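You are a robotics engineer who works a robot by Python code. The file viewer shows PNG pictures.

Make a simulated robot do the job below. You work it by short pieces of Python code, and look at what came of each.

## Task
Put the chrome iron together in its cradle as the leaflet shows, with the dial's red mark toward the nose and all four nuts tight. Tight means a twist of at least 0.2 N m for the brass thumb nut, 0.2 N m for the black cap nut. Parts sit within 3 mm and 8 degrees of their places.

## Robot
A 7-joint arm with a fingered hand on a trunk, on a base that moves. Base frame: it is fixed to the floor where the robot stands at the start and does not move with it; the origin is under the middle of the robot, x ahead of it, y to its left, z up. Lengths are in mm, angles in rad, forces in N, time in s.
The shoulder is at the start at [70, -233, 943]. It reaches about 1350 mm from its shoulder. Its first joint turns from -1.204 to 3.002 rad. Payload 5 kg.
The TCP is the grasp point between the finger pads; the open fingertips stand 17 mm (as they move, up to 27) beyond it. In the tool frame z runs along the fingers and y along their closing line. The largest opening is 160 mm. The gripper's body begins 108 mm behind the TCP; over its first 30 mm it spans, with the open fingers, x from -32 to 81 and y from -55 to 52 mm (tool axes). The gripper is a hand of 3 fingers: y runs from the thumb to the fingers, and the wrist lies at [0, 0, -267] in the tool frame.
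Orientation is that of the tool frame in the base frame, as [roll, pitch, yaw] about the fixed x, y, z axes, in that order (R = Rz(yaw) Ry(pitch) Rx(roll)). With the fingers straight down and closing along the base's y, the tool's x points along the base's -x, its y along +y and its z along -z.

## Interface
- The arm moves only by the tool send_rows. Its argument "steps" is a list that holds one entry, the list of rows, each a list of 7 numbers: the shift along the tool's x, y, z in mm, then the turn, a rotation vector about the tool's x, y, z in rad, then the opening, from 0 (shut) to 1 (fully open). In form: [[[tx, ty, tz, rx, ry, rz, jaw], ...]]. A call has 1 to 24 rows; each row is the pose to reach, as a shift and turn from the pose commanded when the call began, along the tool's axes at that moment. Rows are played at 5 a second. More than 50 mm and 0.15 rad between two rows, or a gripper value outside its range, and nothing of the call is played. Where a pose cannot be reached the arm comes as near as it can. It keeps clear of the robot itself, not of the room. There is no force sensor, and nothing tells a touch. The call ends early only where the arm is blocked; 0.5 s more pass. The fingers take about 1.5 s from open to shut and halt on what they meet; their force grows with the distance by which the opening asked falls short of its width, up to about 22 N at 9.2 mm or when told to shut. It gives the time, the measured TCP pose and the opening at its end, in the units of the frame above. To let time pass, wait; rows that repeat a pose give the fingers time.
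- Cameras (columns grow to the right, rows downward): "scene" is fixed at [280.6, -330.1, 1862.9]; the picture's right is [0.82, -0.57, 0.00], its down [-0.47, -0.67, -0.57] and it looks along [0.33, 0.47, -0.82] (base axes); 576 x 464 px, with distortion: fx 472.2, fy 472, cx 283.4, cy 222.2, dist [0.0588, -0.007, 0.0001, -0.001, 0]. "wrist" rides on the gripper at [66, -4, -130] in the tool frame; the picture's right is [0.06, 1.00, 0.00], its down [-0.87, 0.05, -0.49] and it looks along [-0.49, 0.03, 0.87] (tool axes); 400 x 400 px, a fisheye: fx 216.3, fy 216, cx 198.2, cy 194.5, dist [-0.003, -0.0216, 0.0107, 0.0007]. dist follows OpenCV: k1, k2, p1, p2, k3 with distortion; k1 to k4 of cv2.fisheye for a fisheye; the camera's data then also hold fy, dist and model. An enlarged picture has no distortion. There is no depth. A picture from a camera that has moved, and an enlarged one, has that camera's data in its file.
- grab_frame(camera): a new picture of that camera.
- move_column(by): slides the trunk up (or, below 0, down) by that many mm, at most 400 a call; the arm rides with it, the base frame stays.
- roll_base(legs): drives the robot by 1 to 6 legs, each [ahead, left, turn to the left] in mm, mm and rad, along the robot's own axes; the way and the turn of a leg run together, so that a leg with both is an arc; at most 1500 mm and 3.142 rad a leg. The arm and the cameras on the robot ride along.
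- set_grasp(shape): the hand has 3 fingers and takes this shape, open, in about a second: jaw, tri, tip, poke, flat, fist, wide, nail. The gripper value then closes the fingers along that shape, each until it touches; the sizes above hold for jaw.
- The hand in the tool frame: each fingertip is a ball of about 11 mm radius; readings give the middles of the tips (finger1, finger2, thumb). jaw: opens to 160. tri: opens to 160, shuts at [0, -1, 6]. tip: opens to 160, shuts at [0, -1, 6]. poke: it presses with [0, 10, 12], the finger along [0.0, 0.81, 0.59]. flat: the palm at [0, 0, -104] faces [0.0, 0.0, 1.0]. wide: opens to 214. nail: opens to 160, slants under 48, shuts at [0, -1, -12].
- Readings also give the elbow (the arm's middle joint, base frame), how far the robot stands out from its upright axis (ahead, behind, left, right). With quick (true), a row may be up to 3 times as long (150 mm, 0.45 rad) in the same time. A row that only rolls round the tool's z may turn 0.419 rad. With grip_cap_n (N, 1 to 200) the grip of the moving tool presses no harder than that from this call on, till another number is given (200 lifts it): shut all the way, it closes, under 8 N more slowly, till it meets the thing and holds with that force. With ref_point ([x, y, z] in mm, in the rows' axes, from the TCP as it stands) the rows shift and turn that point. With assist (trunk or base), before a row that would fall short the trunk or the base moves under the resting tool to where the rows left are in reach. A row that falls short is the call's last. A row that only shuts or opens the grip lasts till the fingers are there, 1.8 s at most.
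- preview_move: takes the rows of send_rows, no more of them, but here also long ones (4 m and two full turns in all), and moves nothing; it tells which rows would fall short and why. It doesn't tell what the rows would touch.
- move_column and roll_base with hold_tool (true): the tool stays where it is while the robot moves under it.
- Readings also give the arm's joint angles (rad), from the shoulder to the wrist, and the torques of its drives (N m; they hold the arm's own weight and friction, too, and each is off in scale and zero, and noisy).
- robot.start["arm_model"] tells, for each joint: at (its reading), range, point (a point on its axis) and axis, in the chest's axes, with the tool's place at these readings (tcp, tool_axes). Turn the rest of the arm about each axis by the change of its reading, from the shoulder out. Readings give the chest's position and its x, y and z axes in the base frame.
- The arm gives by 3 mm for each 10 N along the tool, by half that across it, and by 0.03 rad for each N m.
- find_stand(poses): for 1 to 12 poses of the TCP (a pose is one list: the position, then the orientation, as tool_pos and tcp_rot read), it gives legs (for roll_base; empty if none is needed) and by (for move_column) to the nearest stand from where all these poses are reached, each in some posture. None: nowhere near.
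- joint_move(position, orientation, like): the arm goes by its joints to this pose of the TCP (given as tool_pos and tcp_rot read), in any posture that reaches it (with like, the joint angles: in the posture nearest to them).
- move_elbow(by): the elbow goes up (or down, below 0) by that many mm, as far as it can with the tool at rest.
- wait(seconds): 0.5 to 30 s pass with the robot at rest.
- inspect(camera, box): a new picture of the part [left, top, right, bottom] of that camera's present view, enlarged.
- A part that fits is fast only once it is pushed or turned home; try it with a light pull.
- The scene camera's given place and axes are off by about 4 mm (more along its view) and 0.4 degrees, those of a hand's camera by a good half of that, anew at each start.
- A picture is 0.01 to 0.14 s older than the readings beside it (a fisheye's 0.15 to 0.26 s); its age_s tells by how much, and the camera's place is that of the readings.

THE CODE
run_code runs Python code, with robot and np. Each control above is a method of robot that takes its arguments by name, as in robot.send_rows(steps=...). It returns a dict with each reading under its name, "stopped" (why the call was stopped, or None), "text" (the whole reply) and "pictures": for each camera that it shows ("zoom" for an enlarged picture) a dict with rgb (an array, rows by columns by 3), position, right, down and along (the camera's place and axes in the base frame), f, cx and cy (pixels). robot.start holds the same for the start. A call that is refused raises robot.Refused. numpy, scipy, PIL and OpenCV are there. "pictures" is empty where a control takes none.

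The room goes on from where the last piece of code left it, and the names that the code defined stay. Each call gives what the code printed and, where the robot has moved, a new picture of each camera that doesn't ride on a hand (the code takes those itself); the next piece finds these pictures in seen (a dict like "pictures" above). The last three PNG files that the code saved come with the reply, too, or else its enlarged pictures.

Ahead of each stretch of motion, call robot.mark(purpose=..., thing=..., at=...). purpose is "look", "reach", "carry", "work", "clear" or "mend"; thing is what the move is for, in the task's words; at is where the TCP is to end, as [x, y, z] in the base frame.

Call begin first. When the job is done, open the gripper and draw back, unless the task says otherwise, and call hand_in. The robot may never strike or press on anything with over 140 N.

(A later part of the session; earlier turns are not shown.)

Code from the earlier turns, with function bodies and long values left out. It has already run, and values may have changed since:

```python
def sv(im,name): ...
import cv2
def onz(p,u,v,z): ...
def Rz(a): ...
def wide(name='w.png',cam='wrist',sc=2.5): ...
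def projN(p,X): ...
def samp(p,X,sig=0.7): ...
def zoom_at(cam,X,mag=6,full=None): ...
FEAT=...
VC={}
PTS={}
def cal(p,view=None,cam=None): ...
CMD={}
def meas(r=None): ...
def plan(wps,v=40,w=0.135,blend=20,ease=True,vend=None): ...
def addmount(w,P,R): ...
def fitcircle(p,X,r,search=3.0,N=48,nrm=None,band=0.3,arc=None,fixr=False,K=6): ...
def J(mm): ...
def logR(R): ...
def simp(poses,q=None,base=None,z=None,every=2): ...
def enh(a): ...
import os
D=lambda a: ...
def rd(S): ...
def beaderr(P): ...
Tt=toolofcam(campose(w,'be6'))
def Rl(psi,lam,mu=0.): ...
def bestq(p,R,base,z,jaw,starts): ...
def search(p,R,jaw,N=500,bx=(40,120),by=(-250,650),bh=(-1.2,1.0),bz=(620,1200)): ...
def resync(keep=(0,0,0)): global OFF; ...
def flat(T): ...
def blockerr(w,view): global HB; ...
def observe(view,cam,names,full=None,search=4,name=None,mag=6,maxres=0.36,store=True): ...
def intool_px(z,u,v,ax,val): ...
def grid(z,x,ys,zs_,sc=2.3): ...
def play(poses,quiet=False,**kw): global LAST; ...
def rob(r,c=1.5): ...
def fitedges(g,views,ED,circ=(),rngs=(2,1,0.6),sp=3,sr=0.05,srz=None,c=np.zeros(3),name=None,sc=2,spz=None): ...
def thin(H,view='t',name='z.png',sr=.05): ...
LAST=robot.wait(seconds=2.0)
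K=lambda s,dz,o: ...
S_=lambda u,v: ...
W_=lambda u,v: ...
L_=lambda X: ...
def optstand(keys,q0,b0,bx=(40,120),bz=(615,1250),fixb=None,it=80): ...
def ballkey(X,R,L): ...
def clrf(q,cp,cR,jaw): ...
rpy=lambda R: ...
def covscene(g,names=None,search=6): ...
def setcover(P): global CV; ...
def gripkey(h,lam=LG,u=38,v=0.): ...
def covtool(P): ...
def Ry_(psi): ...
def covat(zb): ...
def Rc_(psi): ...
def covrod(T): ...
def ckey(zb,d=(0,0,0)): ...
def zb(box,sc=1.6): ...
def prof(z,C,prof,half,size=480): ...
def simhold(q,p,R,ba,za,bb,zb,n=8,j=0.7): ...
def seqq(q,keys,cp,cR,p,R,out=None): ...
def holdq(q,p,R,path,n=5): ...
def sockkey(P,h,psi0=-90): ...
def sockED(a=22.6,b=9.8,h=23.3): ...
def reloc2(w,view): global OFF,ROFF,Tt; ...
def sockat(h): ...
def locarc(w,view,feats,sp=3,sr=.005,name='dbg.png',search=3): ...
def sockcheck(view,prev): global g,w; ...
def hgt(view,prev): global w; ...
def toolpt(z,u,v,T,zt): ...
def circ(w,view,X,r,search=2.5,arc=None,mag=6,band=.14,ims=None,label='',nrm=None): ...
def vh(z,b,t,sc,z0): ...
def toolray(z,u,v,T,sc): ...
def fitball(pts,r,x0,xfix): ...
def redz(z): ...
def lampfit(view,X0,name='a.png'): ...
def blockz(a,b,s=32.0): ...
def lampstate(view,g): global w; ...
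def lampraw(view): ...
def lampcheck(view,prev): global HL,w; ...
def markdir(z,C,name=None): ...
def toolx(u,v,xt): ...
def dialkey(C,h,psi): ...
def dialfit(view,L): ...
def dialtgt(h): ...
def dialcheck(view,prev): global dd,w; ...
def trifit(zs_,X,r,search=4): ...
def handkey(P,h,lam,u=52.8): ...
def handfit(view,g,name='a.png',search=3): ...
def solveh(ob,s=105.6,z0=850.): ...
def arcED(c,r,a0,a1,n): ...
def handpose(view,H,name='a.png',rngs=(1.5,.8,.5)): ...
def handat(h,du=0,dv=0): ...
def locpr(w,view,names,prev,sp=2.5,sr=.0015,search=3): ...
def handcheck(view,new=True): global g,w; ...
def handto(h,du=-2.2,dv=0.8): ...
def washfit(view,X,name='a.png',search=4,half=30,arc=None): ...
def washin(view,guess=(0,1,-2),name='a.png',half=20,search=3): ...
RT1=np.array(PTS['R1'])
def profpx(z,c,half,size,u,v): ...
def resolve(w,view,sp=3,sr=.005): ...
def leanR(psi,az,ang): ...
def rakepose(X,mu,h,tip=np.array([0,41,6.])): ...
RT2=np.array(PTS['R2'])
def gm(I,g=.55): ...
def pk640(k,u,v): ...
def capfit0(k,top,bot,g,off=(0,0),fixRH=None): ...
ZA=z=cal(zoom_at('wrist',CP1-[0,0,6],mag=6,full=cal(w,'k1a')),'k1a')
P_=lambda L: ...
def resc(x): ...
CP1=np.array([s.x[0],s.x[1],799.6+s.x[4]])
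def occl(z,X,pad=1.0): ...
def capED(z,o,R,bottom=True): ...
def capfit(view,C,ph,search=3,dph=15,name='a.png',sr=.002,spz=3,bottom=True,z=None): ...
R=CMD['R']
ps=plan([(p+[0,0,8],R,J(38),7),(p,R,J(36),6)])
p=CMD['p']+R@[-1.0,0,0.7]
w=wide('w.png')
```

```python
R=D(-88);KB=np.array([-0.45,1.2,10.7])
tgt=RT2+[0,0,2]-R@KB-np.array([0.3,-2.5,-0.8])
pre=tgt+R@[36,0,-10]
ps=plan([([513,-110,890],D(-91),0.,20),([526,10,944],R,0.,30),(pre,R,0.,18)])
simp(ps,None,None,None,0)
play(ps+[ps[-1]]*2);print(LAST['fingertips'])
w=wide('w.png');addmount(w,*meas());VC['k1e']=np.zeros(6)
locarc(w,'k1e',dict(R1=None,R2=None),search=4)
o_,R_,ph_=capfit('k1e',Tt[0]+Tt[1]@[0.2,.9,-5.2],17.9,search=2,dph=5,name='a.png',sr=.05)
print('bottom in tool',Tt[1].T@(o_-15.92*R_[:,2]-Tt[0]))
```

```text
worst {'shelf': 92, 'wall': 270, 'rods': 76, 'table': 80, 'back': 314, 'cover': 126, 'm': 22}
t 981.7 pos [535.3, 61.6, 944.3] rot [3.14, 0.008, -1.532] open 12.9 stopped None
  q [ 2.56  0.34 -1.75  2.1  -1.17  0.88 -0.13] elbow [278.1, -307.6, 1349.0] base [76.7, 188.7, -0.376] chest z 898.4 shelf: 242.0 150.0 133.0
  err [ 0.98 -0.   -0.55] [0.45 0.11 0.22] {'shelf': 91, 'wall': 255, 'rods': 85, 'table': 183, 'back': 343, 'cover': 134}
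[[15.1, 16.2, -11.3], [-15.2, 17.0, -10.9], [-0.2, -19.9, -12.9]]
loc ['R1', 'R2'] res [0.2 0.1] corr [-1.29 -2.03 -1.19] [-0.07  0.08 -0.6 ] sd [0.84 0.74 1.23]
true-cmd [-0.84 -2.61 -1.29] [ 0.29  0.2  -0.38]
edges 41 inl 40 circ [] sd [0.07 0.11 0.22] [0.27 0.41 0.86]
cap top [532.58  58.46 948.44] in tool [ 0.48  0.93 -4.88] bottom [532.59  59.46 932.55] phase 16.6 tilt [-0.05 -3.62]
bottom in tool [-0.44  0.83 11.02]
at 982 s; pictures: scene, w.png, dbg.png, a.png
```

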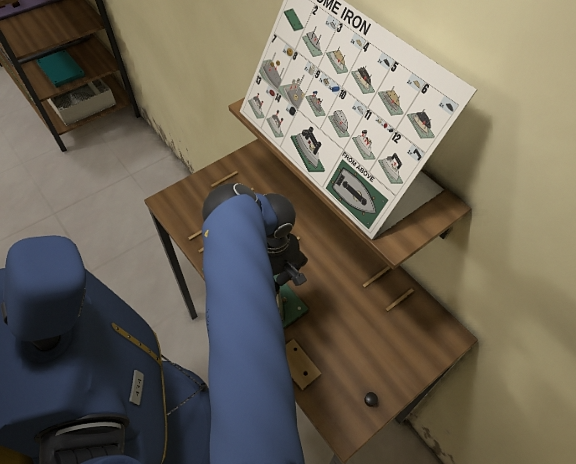

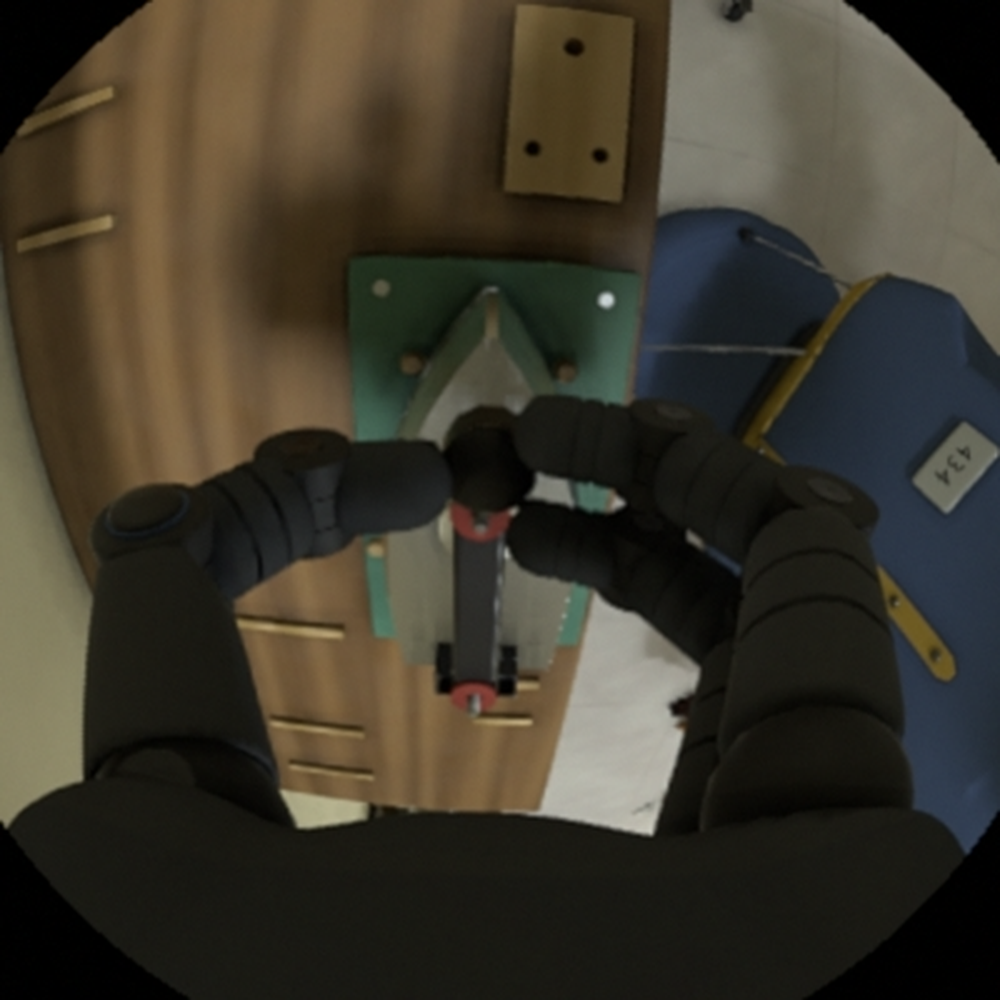

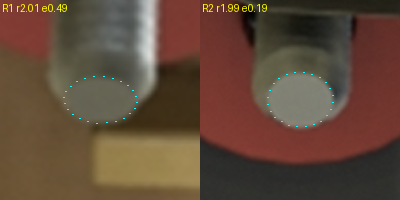

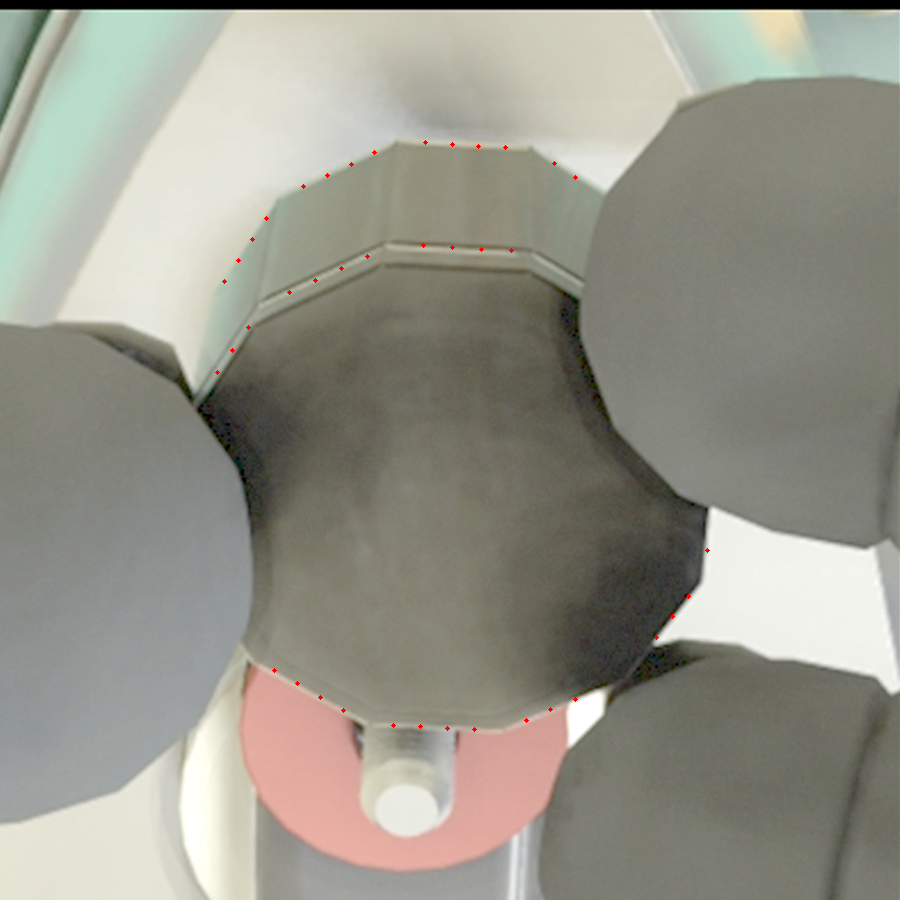

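```python
def capED(z,o,R,bottom=True):
    ED=[];cam=R.T@(z['position']-o)
    for k in range(12):
        a0,a1=np.radians([30*k,30*k+30]);A=np.array([np.cos(a0),np.sin(a0),0]);B=np.array([np.cos(a1),np.sin(a1),0]);n=(A+B)/np.linalg.norm(A+B)
        for f in (.2,.4,.6,.8):
            L=13.32*(A+f*(B-A));near=(cam-L)@n
            if near<0 and not occl(z,o+R@L): ED.append((L,B-A))
            L=13.37*(A+f*(B-A))+[0,0,-15.62]
            if near>15 and not occl(z,o+R@L): ED.append((L,B-A))
    return ED
o_,R_,ph_=capfit('k1e',Tt[0]+Tt[1]@[0,.9,-4.8],17,search=1,dph=2.5,name='a.png',sr=.004,spz=.15)
KB=Tt[1].T@(o_-15.92*R_[:,2]-Tt[0]);print('bottom in tool',KB)
fc=cal(w,'k1e')
def remark(view,n,new=None,arc=None,search=4,X=None,r=None):
    X=np.array(FEAT[n][0] if X is None else X,float);r=r or FEAT[n][1];z=cal(zoom_at('wrist',X,mag=6,full=cal(w,view)),view)
    f=fitcircle(z,X,r,search=search,arc=arc,band=.14 if r<8 else .06);X1=onz(z,*f['uv'],X[2]);f=fitcircle(z,X1,r,search=0,arc=arc,band=.14 if r<8 else .05);X1=onz(z,*f['uv'],X[2])
    print(n,X1,'moved',X1-X,'r %.2f e %.2f'%(f['r'],f['res']));new=new or n;FEAT[new]=(X1,f['r']);PTS[new]=X1;return X1
remark('k1e','sF','sF2');remark('k1e','sN','sN2')
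remark('k1e','wa2',X=RT2-[0,0,9.5],r=10.95,arc=np.radians([5,175]),search=1.5)
remark('k1e','wa1',X=RT1-[0,0,9.5],r=10.95,search=1.5)
```

```text
edges 30 inl 30 circ [] sd [0.05 0.09 0.13] [0.22 0.21 1.05]
cap top [532.57  59.22 948.12] in tool [-0.27  0.91 -4.55] bottom [532.55  59.25 932.2 ] phase 17.1 tilt [ 0.09 -0.12]
bottom in tool [-0.22  0.88 11.37]
sF [588.14  35.5  811.75] moved [-0.41 -3.39  0.  ] r 3.91 e 0.13
sN [478.43  31.2  811.75] moved [-1.27 -2.99  0.  ] r 3.71 e 0.15
wa2 [532.5   95.94 911.85] moved [0.36 0.45 0.  ] r 10.85 e 0.27
wa1 [527.54 200.05 911.85] moved [-0.06 -0.88  0.  ] r 10.90 e 0.29
at 982 s; pictures: a.png
```

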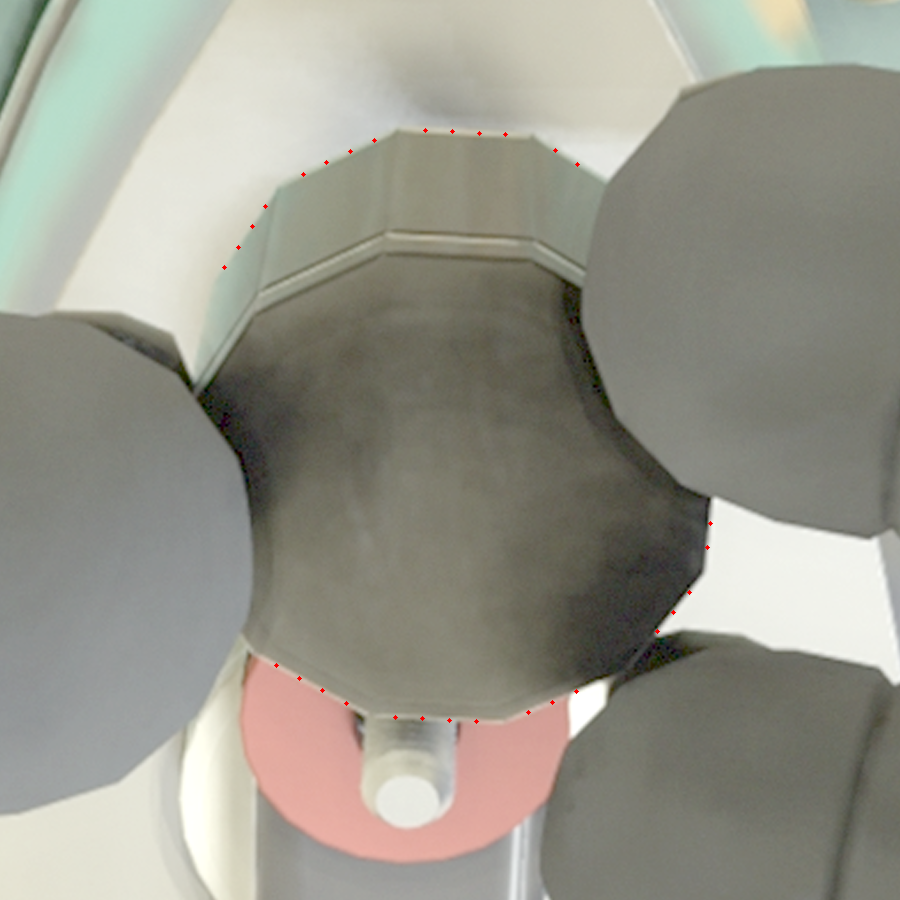

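```python
bot=o_-15.92*R_[:,2];d=RT2+[0,0,1.5]-bot;p=CMD['p']+d;print(d)
ps=plan([(p+[0,-4,6],R,0.,16),(p+[0,0,3],R,0.,6),(p,R,0.,4)]);play(ps+[ps[-1]]*2);print(LAST['fingertips'])
w=wide('w.png');addmount(w,*meas());VC['k1f']=np.zeros(6)
locarc(w,'k1f',dict(R1=None,sF2=None,sN2=None,wa1=None),search=4)
o_,R_,ph_=capfit('k1f',Tt[0]+Tt[1]@[-.27,.9,-4.6],17,search=1,dph=2.5,name='a.png',sr=.004,spz=.15)
bot=o_-15.92*R_[:,2];print('rod - bottom',RT2-bot)
z=cal(zoom_at('wrist',RT2,mag=6,full=cal(w,'k1f')),'k1f')
I=prof(z,PTS['wa2']-[0,0,3],[(10.9,3),(10.9,0)],22,size=900);sv(gm(I,.6),'b.png')
```

```text
[-0.4  36.24 -9.34]
t 983.2 pos [535.8, 94.8, 935.3] rot [3.14, 0.008, -1.532] open 12.9 stopped None
  q [ 2.55  0.29 -1.72  2.1  -1.14  0.87 -0.05] elbow [299.2, -284.6, 1349.3] base [76.7, 188.7, -0.376] chest z 898.4 shelf: 236.0 144.0 131.0
  err [ 1.89 -3.04 -0.21] [0.45 0.11 0.22] {'shelf': 93, 'wall': 253, 'rods': 76, 'table': 173, 'back': 349, 'cover': 121}
[[15.1, 16.2, -11.3], [-15.2, 17.0, -10.9], [-0.2, -19.9, -12.9]]
loc ['R1', 'sF2', 'sN2', 'wa1'] res [0.  0.2 0.3 0.1] corr [-2.25 -0.94 -1.11] [-0.19  0.08 -0.55] sd [0.54 0.95 0.24]
true-cmd [ 0.16 -3.75 -1.66] [ 0.21  0.25 -0.37]
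edges 26 inl 26 circ [] sd [0.06 0.08 0.13] [0.22 0.22 1.04]
cap top [533.12  94.07 938.43] in tool [-0.03  0.97 -4.57] bottom [533.08  94.07 922.51] phase 17.1 tilt [0.14 0.  ]
rod - bottom [-0.94  1.42 -1.15]
at 983 s; pictures: scene, dbg.png, a.png, b.png
```

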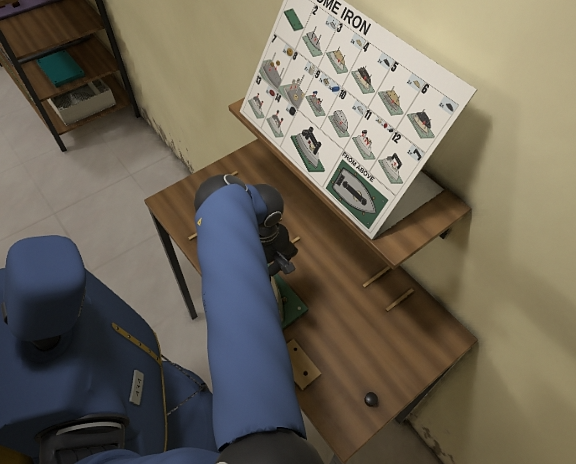

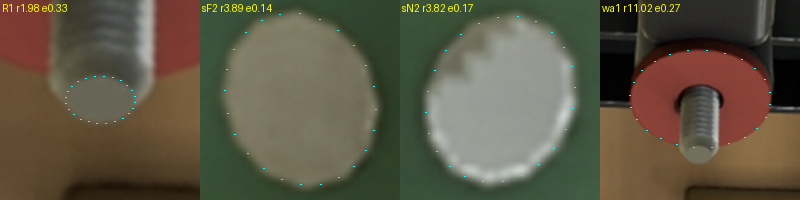

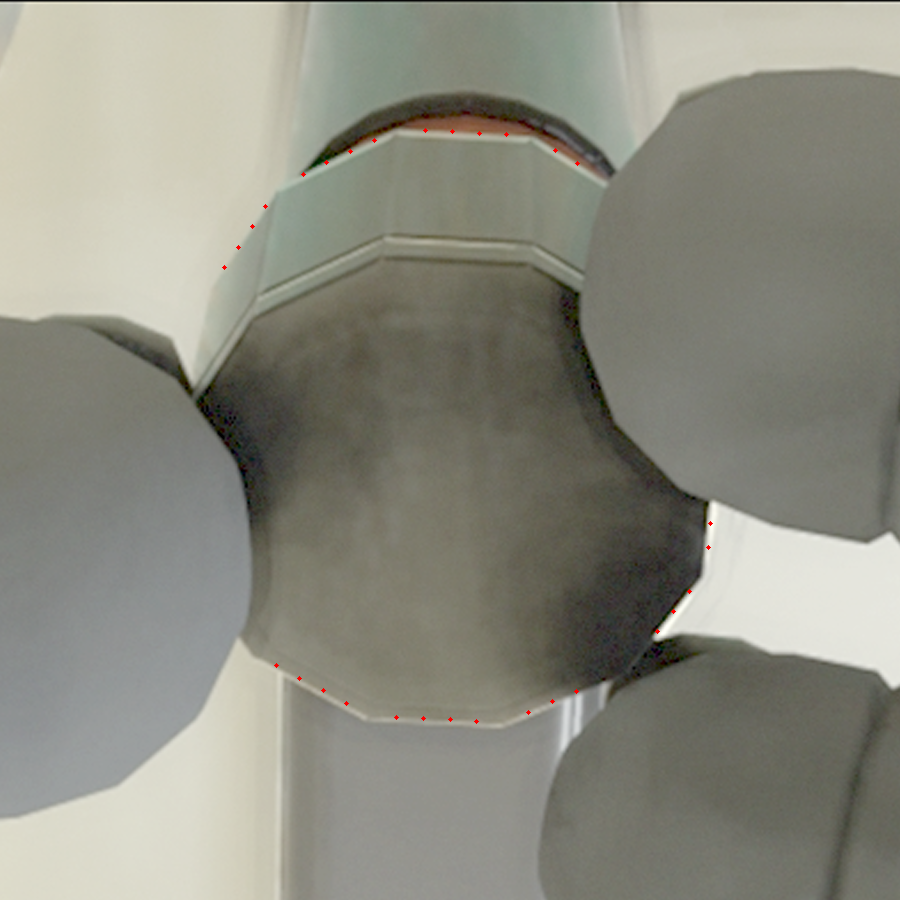

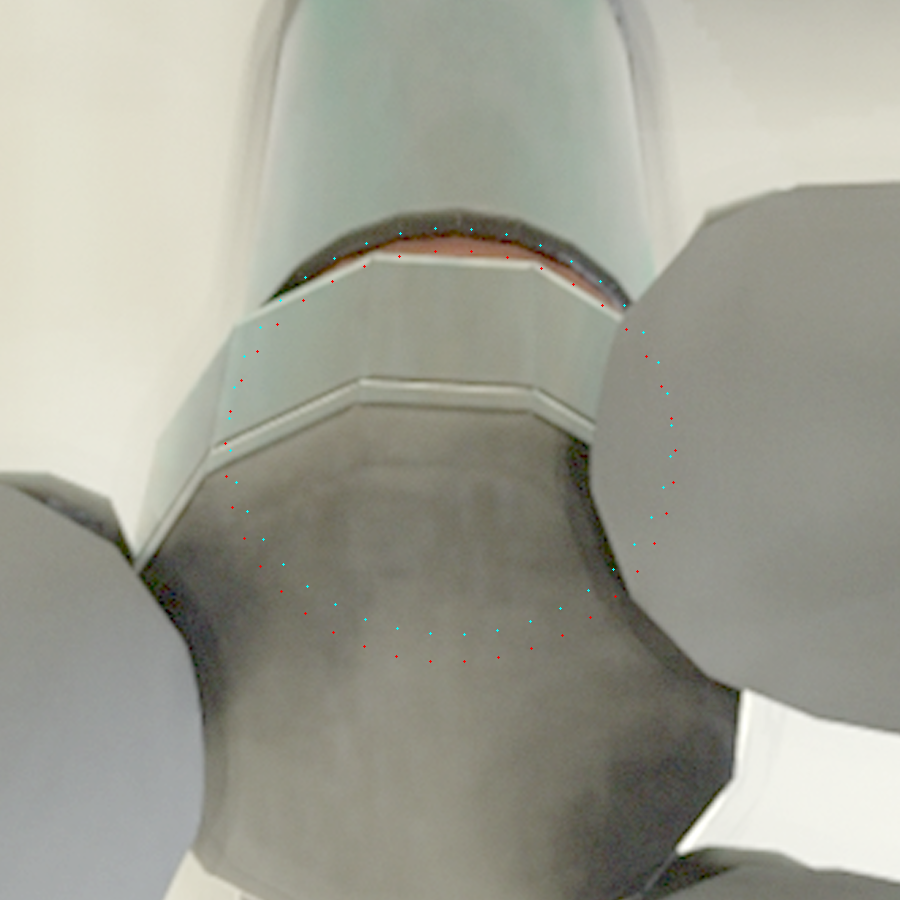

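```python
def capcheck(view,RT,lms,wa,guess=(-.2,.9,-4.6),ph=17,dph=2.5,search=1):
    global w
    w=wide('w.png');os.remove('w.png');addmount(w,*meas());VC[view]=np.zeros(6)
    locarc(w,view,lms,search=4);os.remove('dbg.png')
    o,R,ph=capfit(view,Tt[0]+Tt[1]@np.array(guess),ph,search=search,dph=dph,name='a.png',sr=.004,spz=.5)
    bot=o-15.92*R[:,2];print('rod - bottom',RT-bot)
    z=cal(zoom_at('wrist',RT,mag=6,full=cal(w,view)),view)
    sv(gm(prof(z,PTS[wa]-[0,0,3],[(10.9,3),(10.9,0)],22,size=900),.6),'b.png');return o,R,ph
p=CMD['p']+[-0.8,1.5,-0.3]
play([(p,R,0.)]*3);print(LAST['fingertips'])
LM2=dict(R1=None,sF2=None,sN2=None,wa1=None)
o_,R_,ph_=capcheck('k1g',RT2,LM2,'wa2')
```

```text
t 984.1 pos [534.4, 97.2, 935.4] rot [3.14, 0.008, -1.532] open 12.9 stopped None
  q [ 2.55  0.29 -1.72  2.1  -1.14  0.87 -0.05] elbow [297.3, -281.2, 1349.4] base [76.7, 188.7, -0.376] chest z 898.4 shelf: 238.0 146.0 133.0
  err [ 1.29 -2.14  0.19] [0.45 0.11 0.22] {'shelf': 95, 'wall': 255, 'rods': 76, 'table': 174, 'back': 349, 'cover': 122}
[[15.1, 16.2, -11.3], [-15.2, 17.0, -10.9], [-0.2, -19.9, -12.9]]
loc ['R1', 'sF2', 'sN2', 'wa1'] res [0.3 0.2 0.2 0.3] corr [-2.12 -1.29 -0.89] [-0.14  0.09 -0.49] sd [0.54 0.95 0.25]
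true-cmd [-0.38 -3.37 -1.06] [ 0.18  0.22 -0.33]
edges 25 inl 25 circ [] sd [0.06 0.12 0.22] [0.23 0.22 1.07]
cap top [531.79  95.92 938.78] in tool [ 0.    0.96 -4.63] bottom [531.78  95.92 922.86] phase 16.9 tilt [0.03 0.02]
rod - bottom [ 0.36 -0.43 -1.5 ]
at 984 s; pictures: scene, a.png, b.png
```

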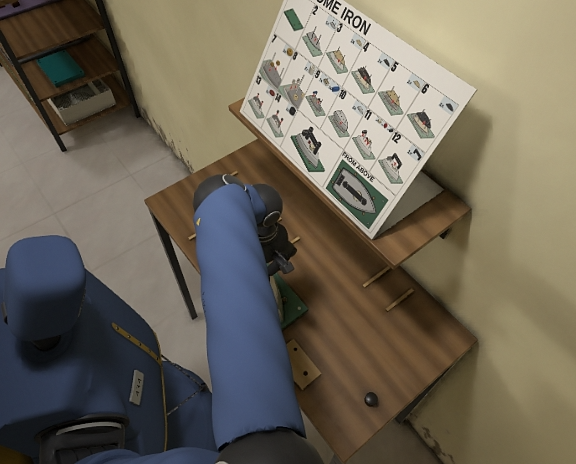

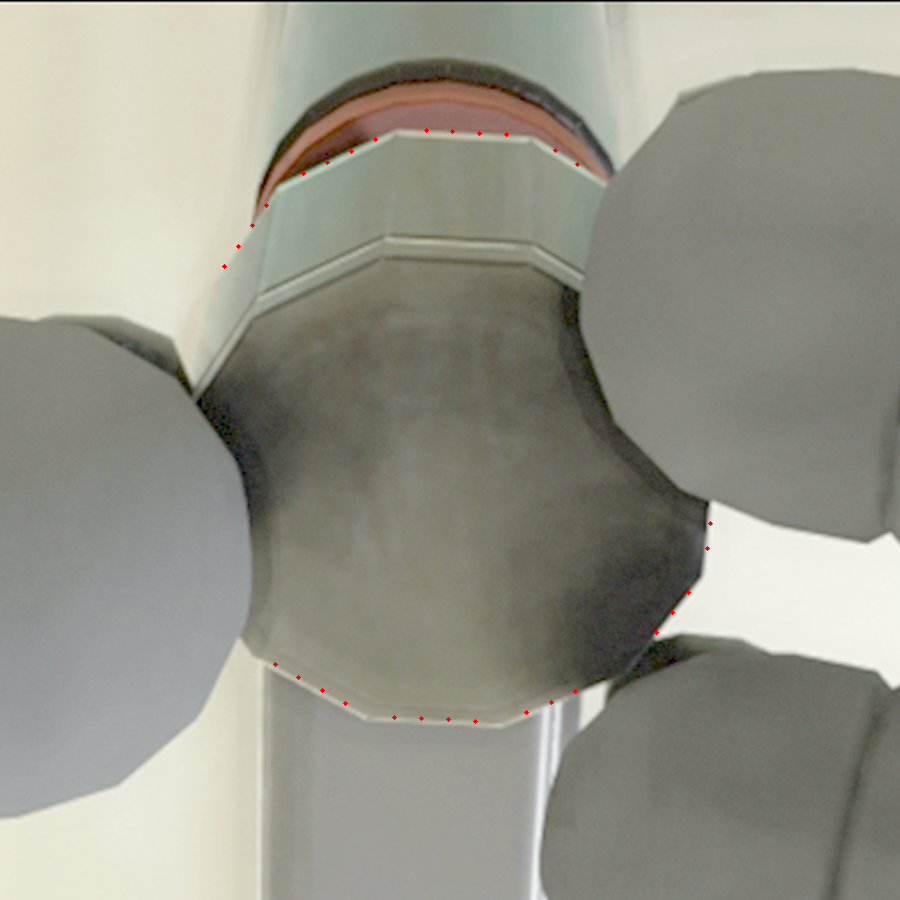

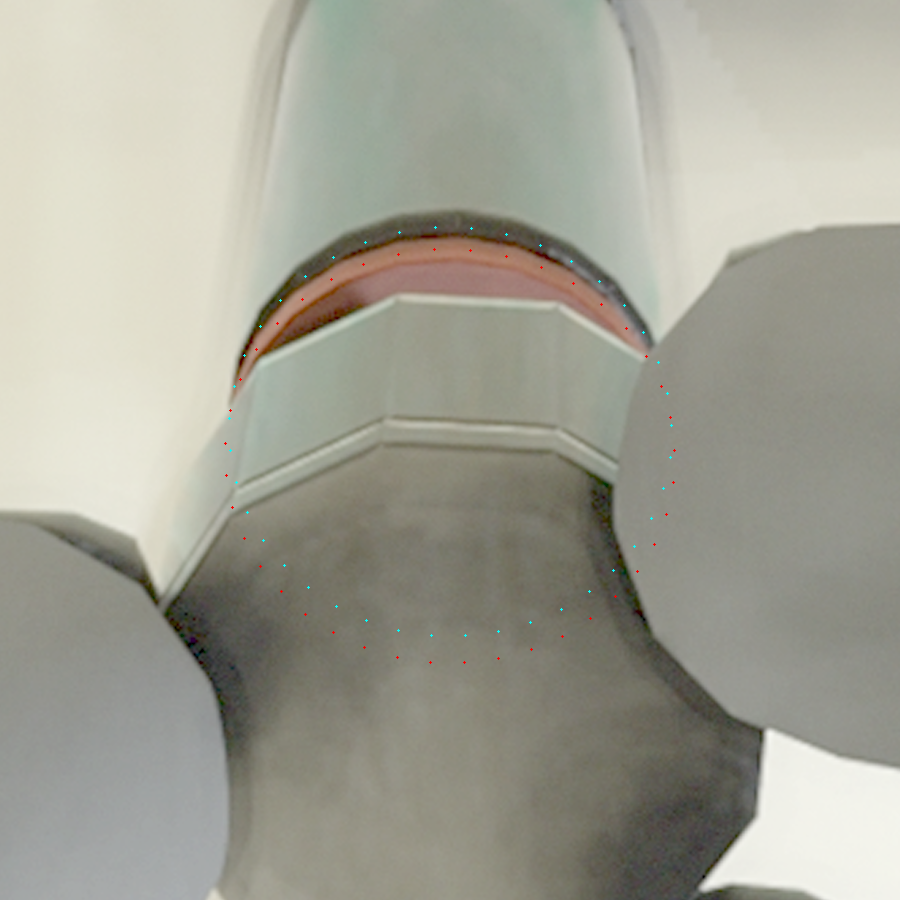

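```python
p0=CMD['p'].copy();print(LAST['joint torques'])
play([(p0+[0,0,-d],R,0.) for d in (1.2,2.4,3.6,4.6,4.6,4.6)]);print(LAST['fingertips'],LAST['joint torques'])
o_,R_,ph_=capcheck('k1h',RT2,LM2,'wa2',search=1.5)
```

```text
[30.9, 3.5, 12.14, -14.15, -0.01, -0.04, -0.21]
t 985.4 pos [535.2, 97.4, 931.7] rot [3.14, 0.008, -1.532] open 12.9 stopped None
  q [ 2.54  0.29 -1.72  2.1  -1.13  0.86 -0.04] elbow [301.5, -286.8, 1346.8] base [76.7, 188.7, -0.376] chest z 898.4 shelf: 234.0 143.0 132.0
  err [ 2.09 -1.94  1.09] [0.45 0.11 0.22] {'shelf': 94, 'wall': 254, 'rods': 73, 'table': 169, 'back': 350, 'cover': 116}
[[15.1, 16.2, -11.3], [-15.2, 17.0, -10.9], [-0.2, -19.9, -12.9]] [32.21, 4.58, 12.44, -13.35, 0.02, -0.01, -0.11]
loc ['R1', 'sF2', 'sN2', 'wa1'] res [0.4 0.3 0.3 0.5] corr [-2.48 -0.8  -0.39] [-0.16  0.06 -0.57] sd [0.54 0.92 0.23]
true-cmd [ 0.21 -3.55 -1.01] [ 0.15  0.18 -0.38]
edges 30 inl 25 circ [] sd [0.06 0.13 0.23] [0.23 0.22 1.09]
cap top [532.48  95.63 934.6 ] in tool [ 0.12  0.86 -5.  ] bottom [532.43  95.62 918.68] phase 16.3 tilt [0.16 0.02]
rod - bottom [-0.29 -0.14  2.67]
at 985 s; pictures: scene, a.png, b.png
```

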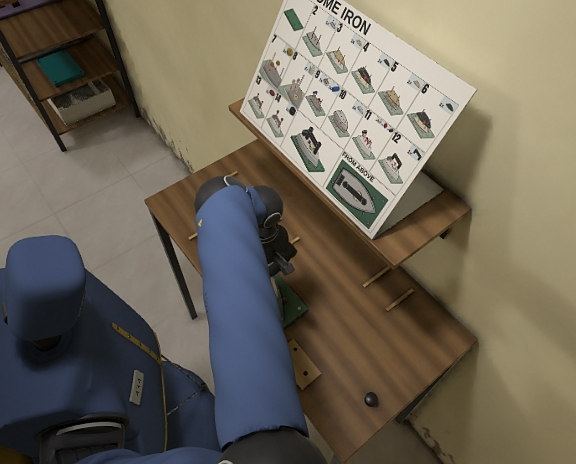

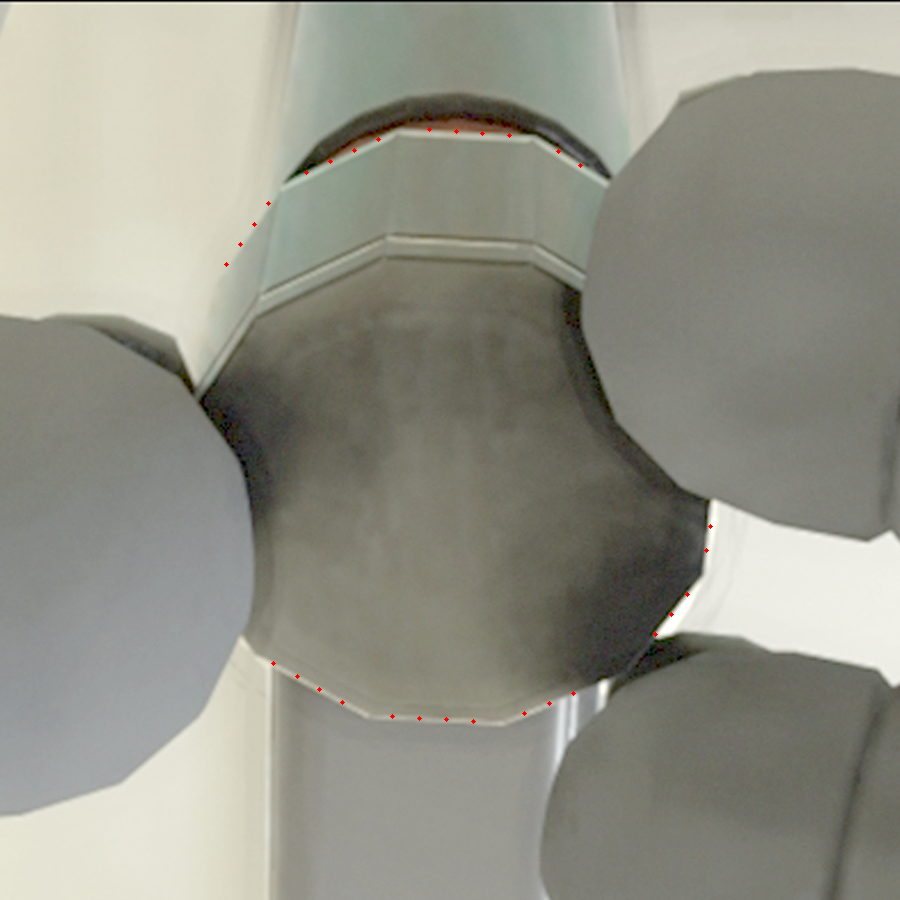

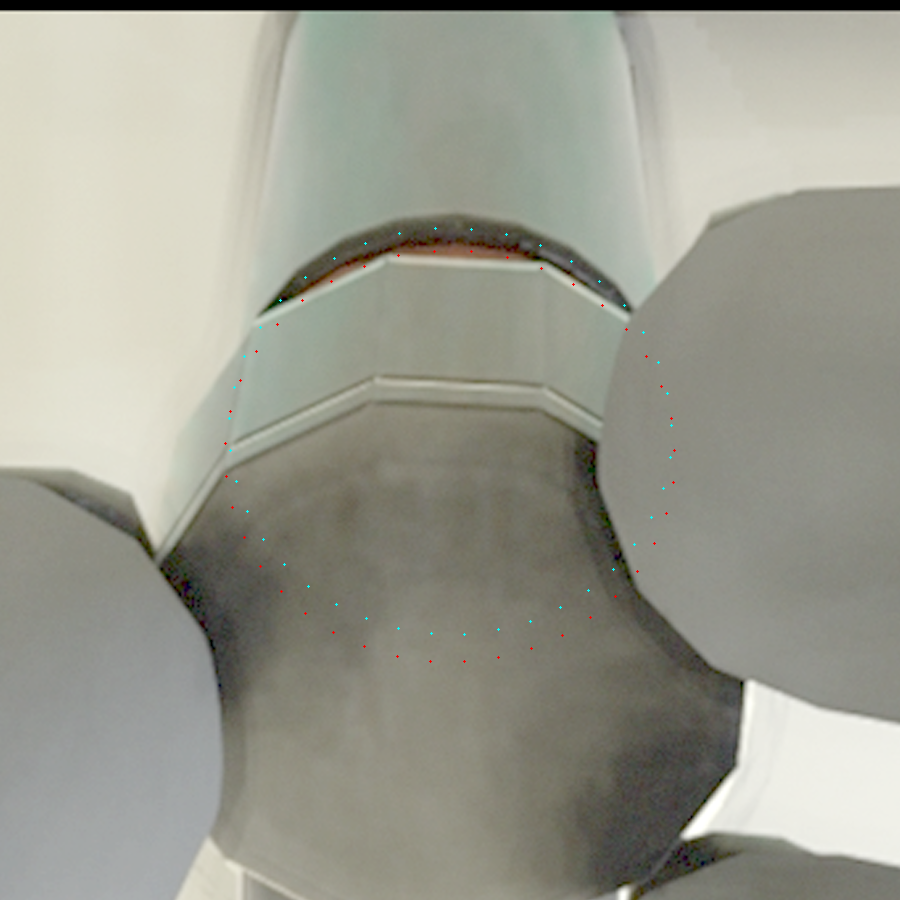

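```python
p0=CMD['p'].copy()
play([(p0+[-0.1,0.3,-d],R,0.) for d in (1.3,2.6,3.8,4.6,4.6,4.6)]);print(LAST['fingertips'],LAST['joint torques'])
o_,R_,ph_=capcheck('k1i',RT2,LM2,'wa2',search=1.5,guess=(0.1,.9,-5))
```

```text
t 986.7 pos [534.9, 97.0, 926.2] rot [-3.141, 0.008, -1.532] open 13.3 stopped None
  q [ 2.53  0.29 -1.72  2.11 -1.13  0.85 -0.04] elbow [300.6, -282.9, 1346.8] base [76.7, 188.7, -0.376] chest z 898.5 shelf: 234.0 143.0 133.0
  err [ 1.89 -2.64  0.19] [ 0.46 -0.02  0.22] {'shelf': 95, 'wall': 254, 'rods': 71, 'table': 166, 'back': 351, 'cover': 114}
[[14.9, 16.4, -11.6], [-15.3, 16.3, -11.5], [-0.2, -19.9, -12.9]] [31.3, 3.03, 13.09, -13.16, 0.95, 0.25, -0.15]
loc ['R1', 'sF2', 'sN2', 'wa1'] res [0.1 0.1 0.2 0.1] corr [-2.22 -1.72 -1.28] [-0.17  0.17 -0.49] sd [0.5  0.9  0.22]
true-cmd [-0.15 -3.49  0.33] [ 0.27  0.16 -0.4 ]
edges 28 inl 28 circ [] sd [0.06 0.12 0.21] [0.23 0.22 1.  ]
cap top [532.29  95.55 931.64] in tool [ 0.56  0.61 -5.31] bottom [532.25  95.55 915.72] phase 19.3 tilt [ 0.15 -0.01]
rod - bottom [-0.1  -0.06  5.63]
at 987 s; pictures: scene, a.png, b.png
```

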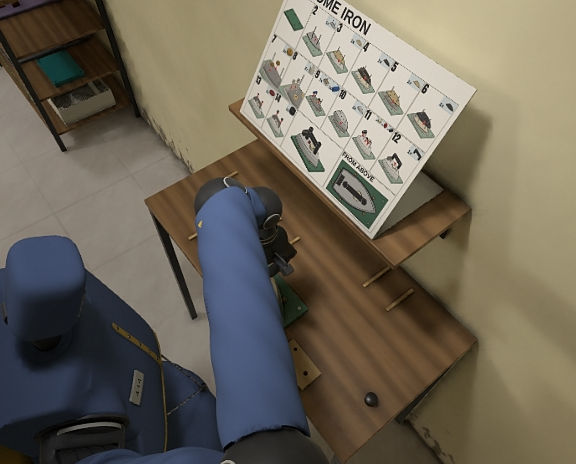

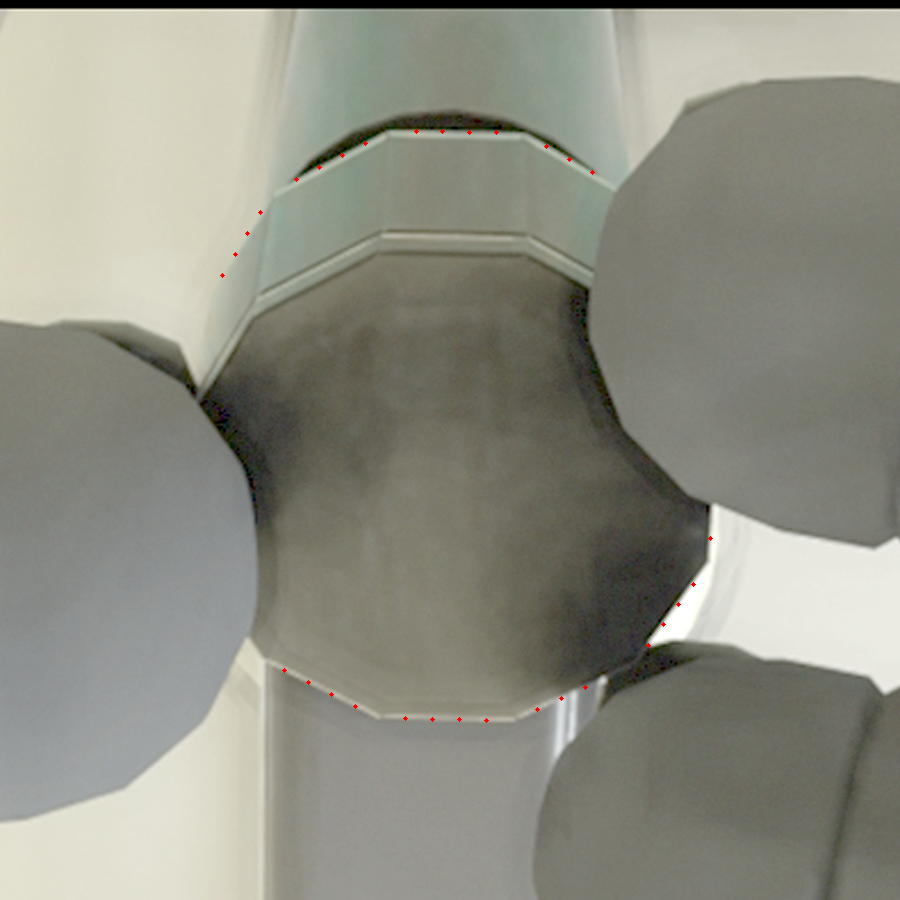

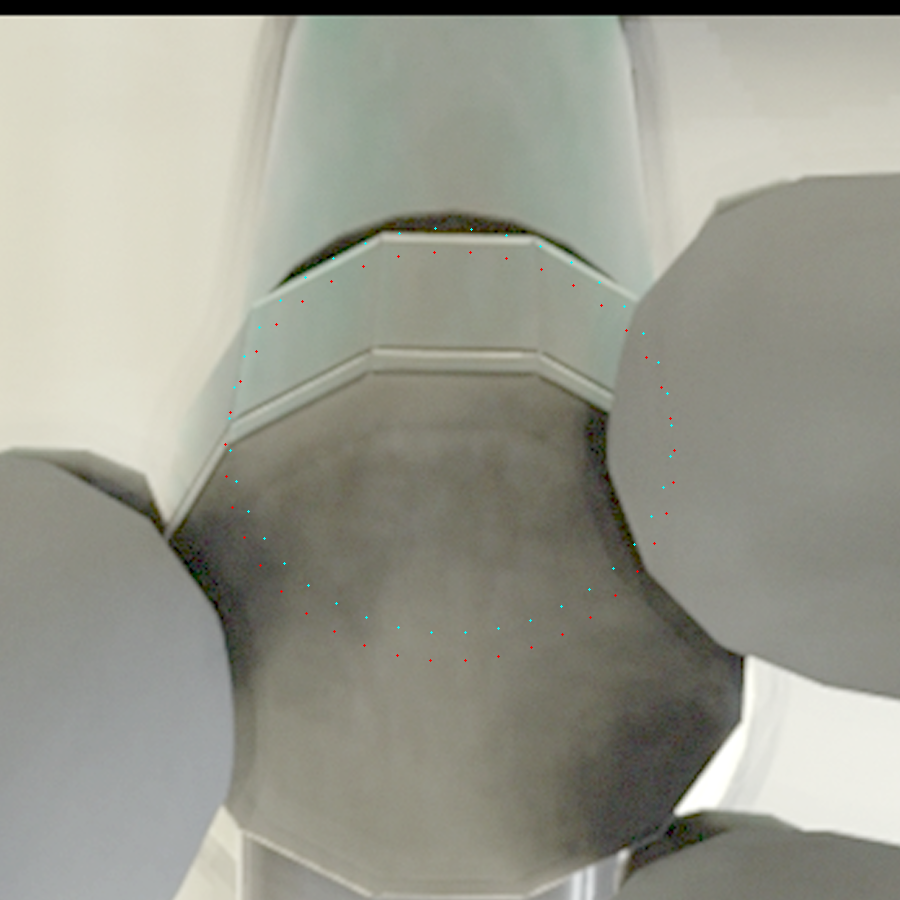

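```python
PSI=[-88.]
def turnrows(rows,**kw):
    """rows: (S, z, psi, y, opening) in commanded coordinates; the hand rolls round the upright axis at S"""
    global LAST
    nch=int(np.ceil(len(rows)/24));sz=int(np.ceil(len(rows)/nch))
    for i in range(0,len(rows),sz):
        st=[]
        for S,z_,ps_,y_,o in rows[i:i+sz]:
            R=D(ps_);p=np.r_[S[:2],z_]-R@[0,y_,0];st.append([*map(float,CMD['R'].T@(p-CMD['p'])),0.,0.,float(np.radians(PSI[0]-ps_)),float(J(o))])
        r=robot.send_rows(steps=[st],quick=True,**kw);LAST=r;CMD.update(p=p,R=R,jaw=J(o));PSI[0]=ps_
        pm,Rm=meas(r)
        if r['stopped'] or np.linalg.norm(pm-p)>12: print(r['text']);raise RuntimeError('stopped')
    print('t',r['clock'],'psi',PSI[0],'err',pm-p,np.degrees(logR(Rm@R.T)),'open',r['opening'],'q7',r['joint angles'][6],'tq',r['joint torques'],r['fingertips']);return r
def ramp(a,b,st=22):
    n=max(2,int(np.ceil(abs(b-a)/st))+2);v=np.ones(n);v[0]=v[-1]=.33
    if n>4: v[1]=v[-2]=.72
    x=a+(b-a)*np.cumsum(v)/v.sum();return x
print(np.abs(CMD['R']-D(-88)).max())
S2=(CMD['p']+CMD['R']@[0.1,0.9,0])[:2];z0=CMD['p'][2];print(S2,z0,np.diff(ramp(-88,-246)),np.diff(ramp(68,-246)))
pv=robot.preview_move(steps=[[[0,0,0,0,0,float(t),0.] for t in (1,2,2.76)]]);print(pv['text'])
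robot.mark(purpose='work',thing='black cap nut',at=[532.1,95.5,926])
turnrows([(S2,z0-(-88-a)/360,a,.9,0) for a in list(ramp(-88,-246,18))+[-246]],grip_cap_n=10)
w=wide('w.png');addmount(w,*meas());VC['k1j']=np.zeros(6)
locarc(w,'k1j',dict(R1=None,wa1=None),search=4)
o_,R_,ph_=capfit('k1j',Tt[0]+Tt[1]@[.3,.8,-5.3],(19.3-158)%30,search=2,dph=15,name='a.png',sr=.004,spz=1)
```

```text
0.0
[532.12  99.51] 926.0090797835782 [-14.04 -19.51 -19.51 -19.51 -19.51 -19.51 -19.51 -14.04  -6.44] [-14.97 -20.79 -20.79 -20.79 -20.79 -20.79 -20.79 -20.79 -20.79 -20.79 -20.79 -20.79 -20.79 -20.79 -14.97  -6.86]
every row is in reach
fingertips at the last pose, as now bent (base frame): [[543.0, 118.0, 938.0], [555.0, 91.0, 938.0], [516.0, 90.0, 939.0]]
t 989.3 psi -246 err [ 1.1  -1.34  1.93] [0.17 0.04 0.25] open 12.3 q7 2.702 tq [31.28, 2.86, 11.89, -10.82, -0.02, 0.12, -0.24] [[14.9, 16.4, -11.6], [-14.6, 17.0, -10.8], [-0.2, -19.9, -12.9]]
loc ['R1', 'wa1'] res [0.5 0.5] corr [ 0.11 -2.77 -0.55] [-0.03  0.12 -0.02] sd [1.07 1.81 1.9 ]
true-cmd [ 1.17 -3.4   0.38] [0.2  0.18 0.29]
edges 24 inl 22 circ [] sd [0.1  0.13 0.27] [0.23 0.23 1.07]
cap top [532.32  95.72 931.11] in tool [ 0.06 -0.15 -5.16] bottom [532.34  95.73 915.19] phase 17.4 tilt [-0.07 -0.02]
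at 990 s; pictures: scene, w.png, dbg.png, a.png
```

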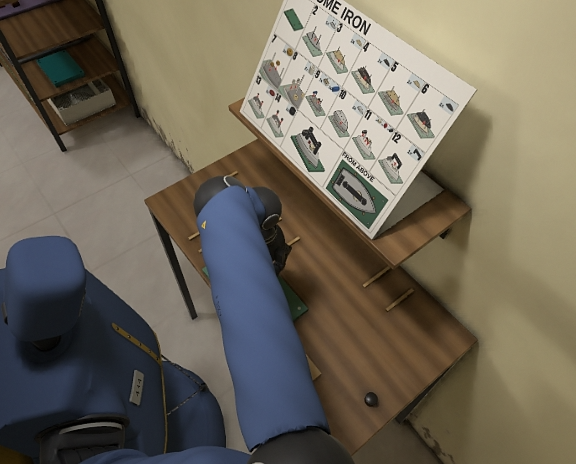

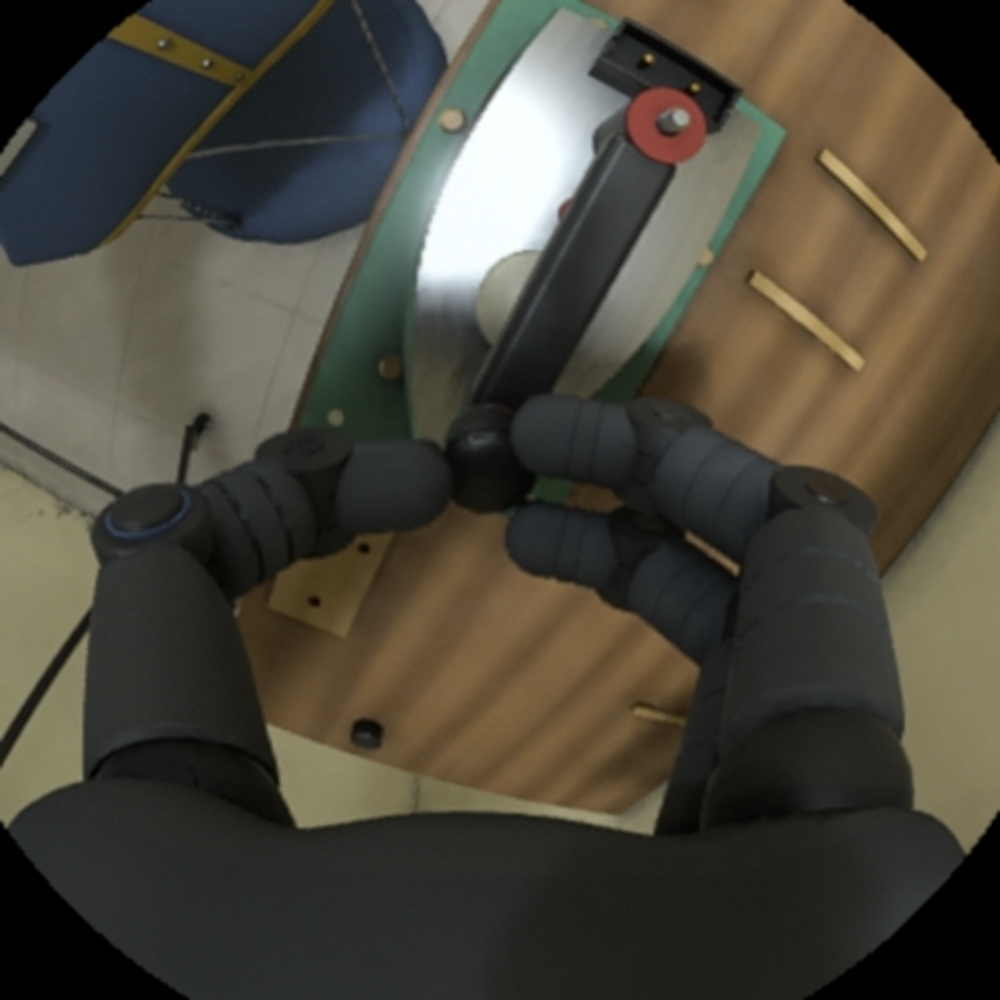

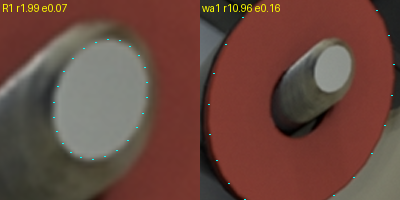

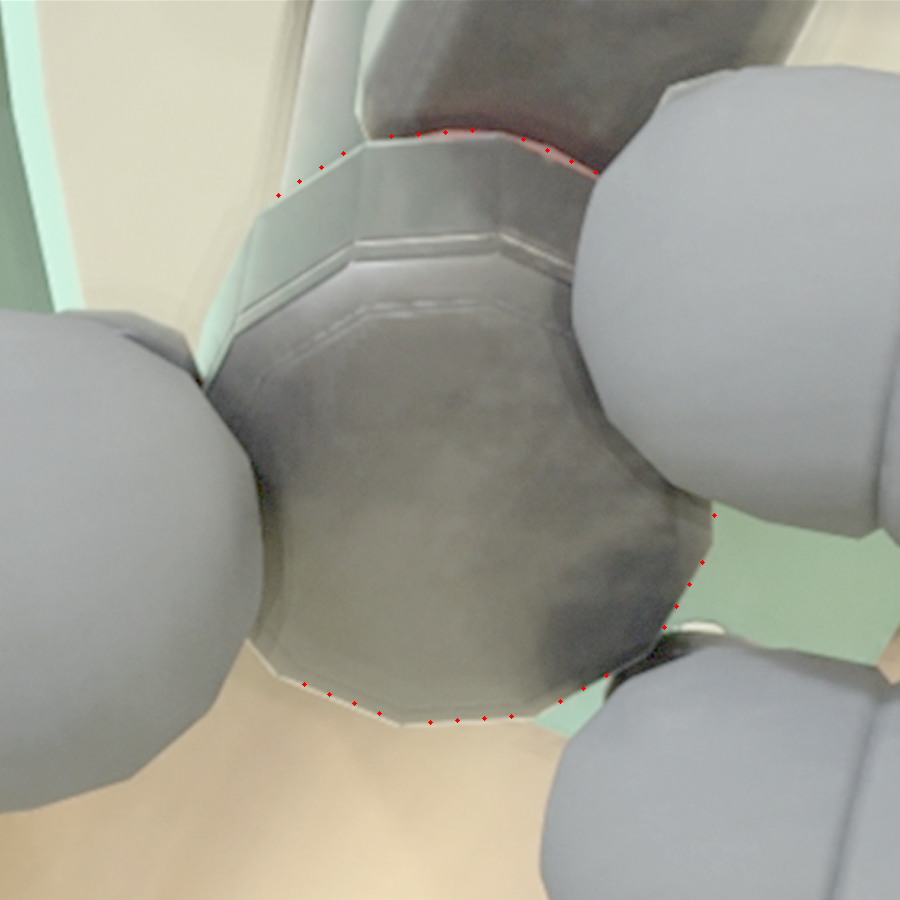

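```python
def capstroke(S,z,a0,a1,cap=10,y=2.6,yo=2.0,op=32,cl=10,st=22,hold=1):
    zc_,ac=CMD['p'][2],PSI[0];yc=float(CMD['R'][:,1]@(np.r_[S,zc_]-CMD['p']))
    rows=[(S,zc_,ac,(yc+yo)/2,op-4),(S,zc_,ac,yo,op)];A=ramp(ac,a0,24.5)
    rows+=[(S,zc_+(z-zc_)*min(1,(i+1)/8),a,yo,op) for i,a in enumerate(A)]
    rows+=[(S,z,a0,(y+yo)/2,24),(S,z,a0,y,17),(S,z,a0,y,cl)]
    turnrows(rows[:-1],grip_cap_n=cap)
    rows=[rows[-1]]+[(S,z-(a0-a)/360,a,y,cl) for a in list(ramp(a0,a1,st))+[a1]*hold]
    return turnrows(rows,grip_cap_n=cap)
def caplook(view,lms,guess,ph=15,dph=15,name='a.png'):
    global w
    w=wide('w.png');os.remove('w.png');addmount(w,*meas());VC[view]=np.zeros(6)
    locarc(w,view,lms,search=4);os.remove('dbg.png')
    return capfit(view,Tt[0]+Tt[1]@np.array(guess,float),ph,search=2.4,dph=dph,name=name,sr=.004,spz=1.5)
S2=RT2[:2]-[0.5,-3.45]
capstroke(S2,914.7,68,-246)
o_,R_,ph_=caplook('k1k',dict(R1=None,wa1=None),(0,2.3,-17.3))
```

```text
t 996.7 psi 68 err [ 1.97 -1.51 -0.2 ] [0.46 0.22 0.18] open 18.9 q7 -2.658 tq [27.37, 6.34, 8.76, -15.89, -0.07, -0.14, -0.21] [[14.8, 19.3, -12.7], [-15.4, 18.8, -12.2], [-0.5, -19.8, -14.0]]
t 1001.0 psi -246 err [ 2.23 -1.88 -0.03] [ 0.14 -0.04  0.36] open 17.5 q7 2.721 tq [34.4, 3.33, 12.69, -13.04, -0.47, 0.07, -0.14] [[14.5, 19.0, -11.9], [-15.0, 19.0, -11.8], [-0.4, -19.8, -13.0]]
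loc ['R1', 'wa1'] res [0.3 0.3] corr [-1.12 -3.18 -0.36] [-0.07  0.09 -0.01] sd [1.08 1.69 1.67]
true-cmd [ 0.83 -3.33 -1.06] [0.16 0.03 0.32]
edges 37 inl 32 circ [] sd [0.07 0.11 0.19] [0.23 0.21 0.91]
cap top [533.04  95.58 929.5 ] in tool [ -0.23   3.12 -16.73] bottom [533.05  95.59 913.58] phase 9.5 tilt [-0.04 -0.03]
at 1001 s; pictures: scene, a.png
```

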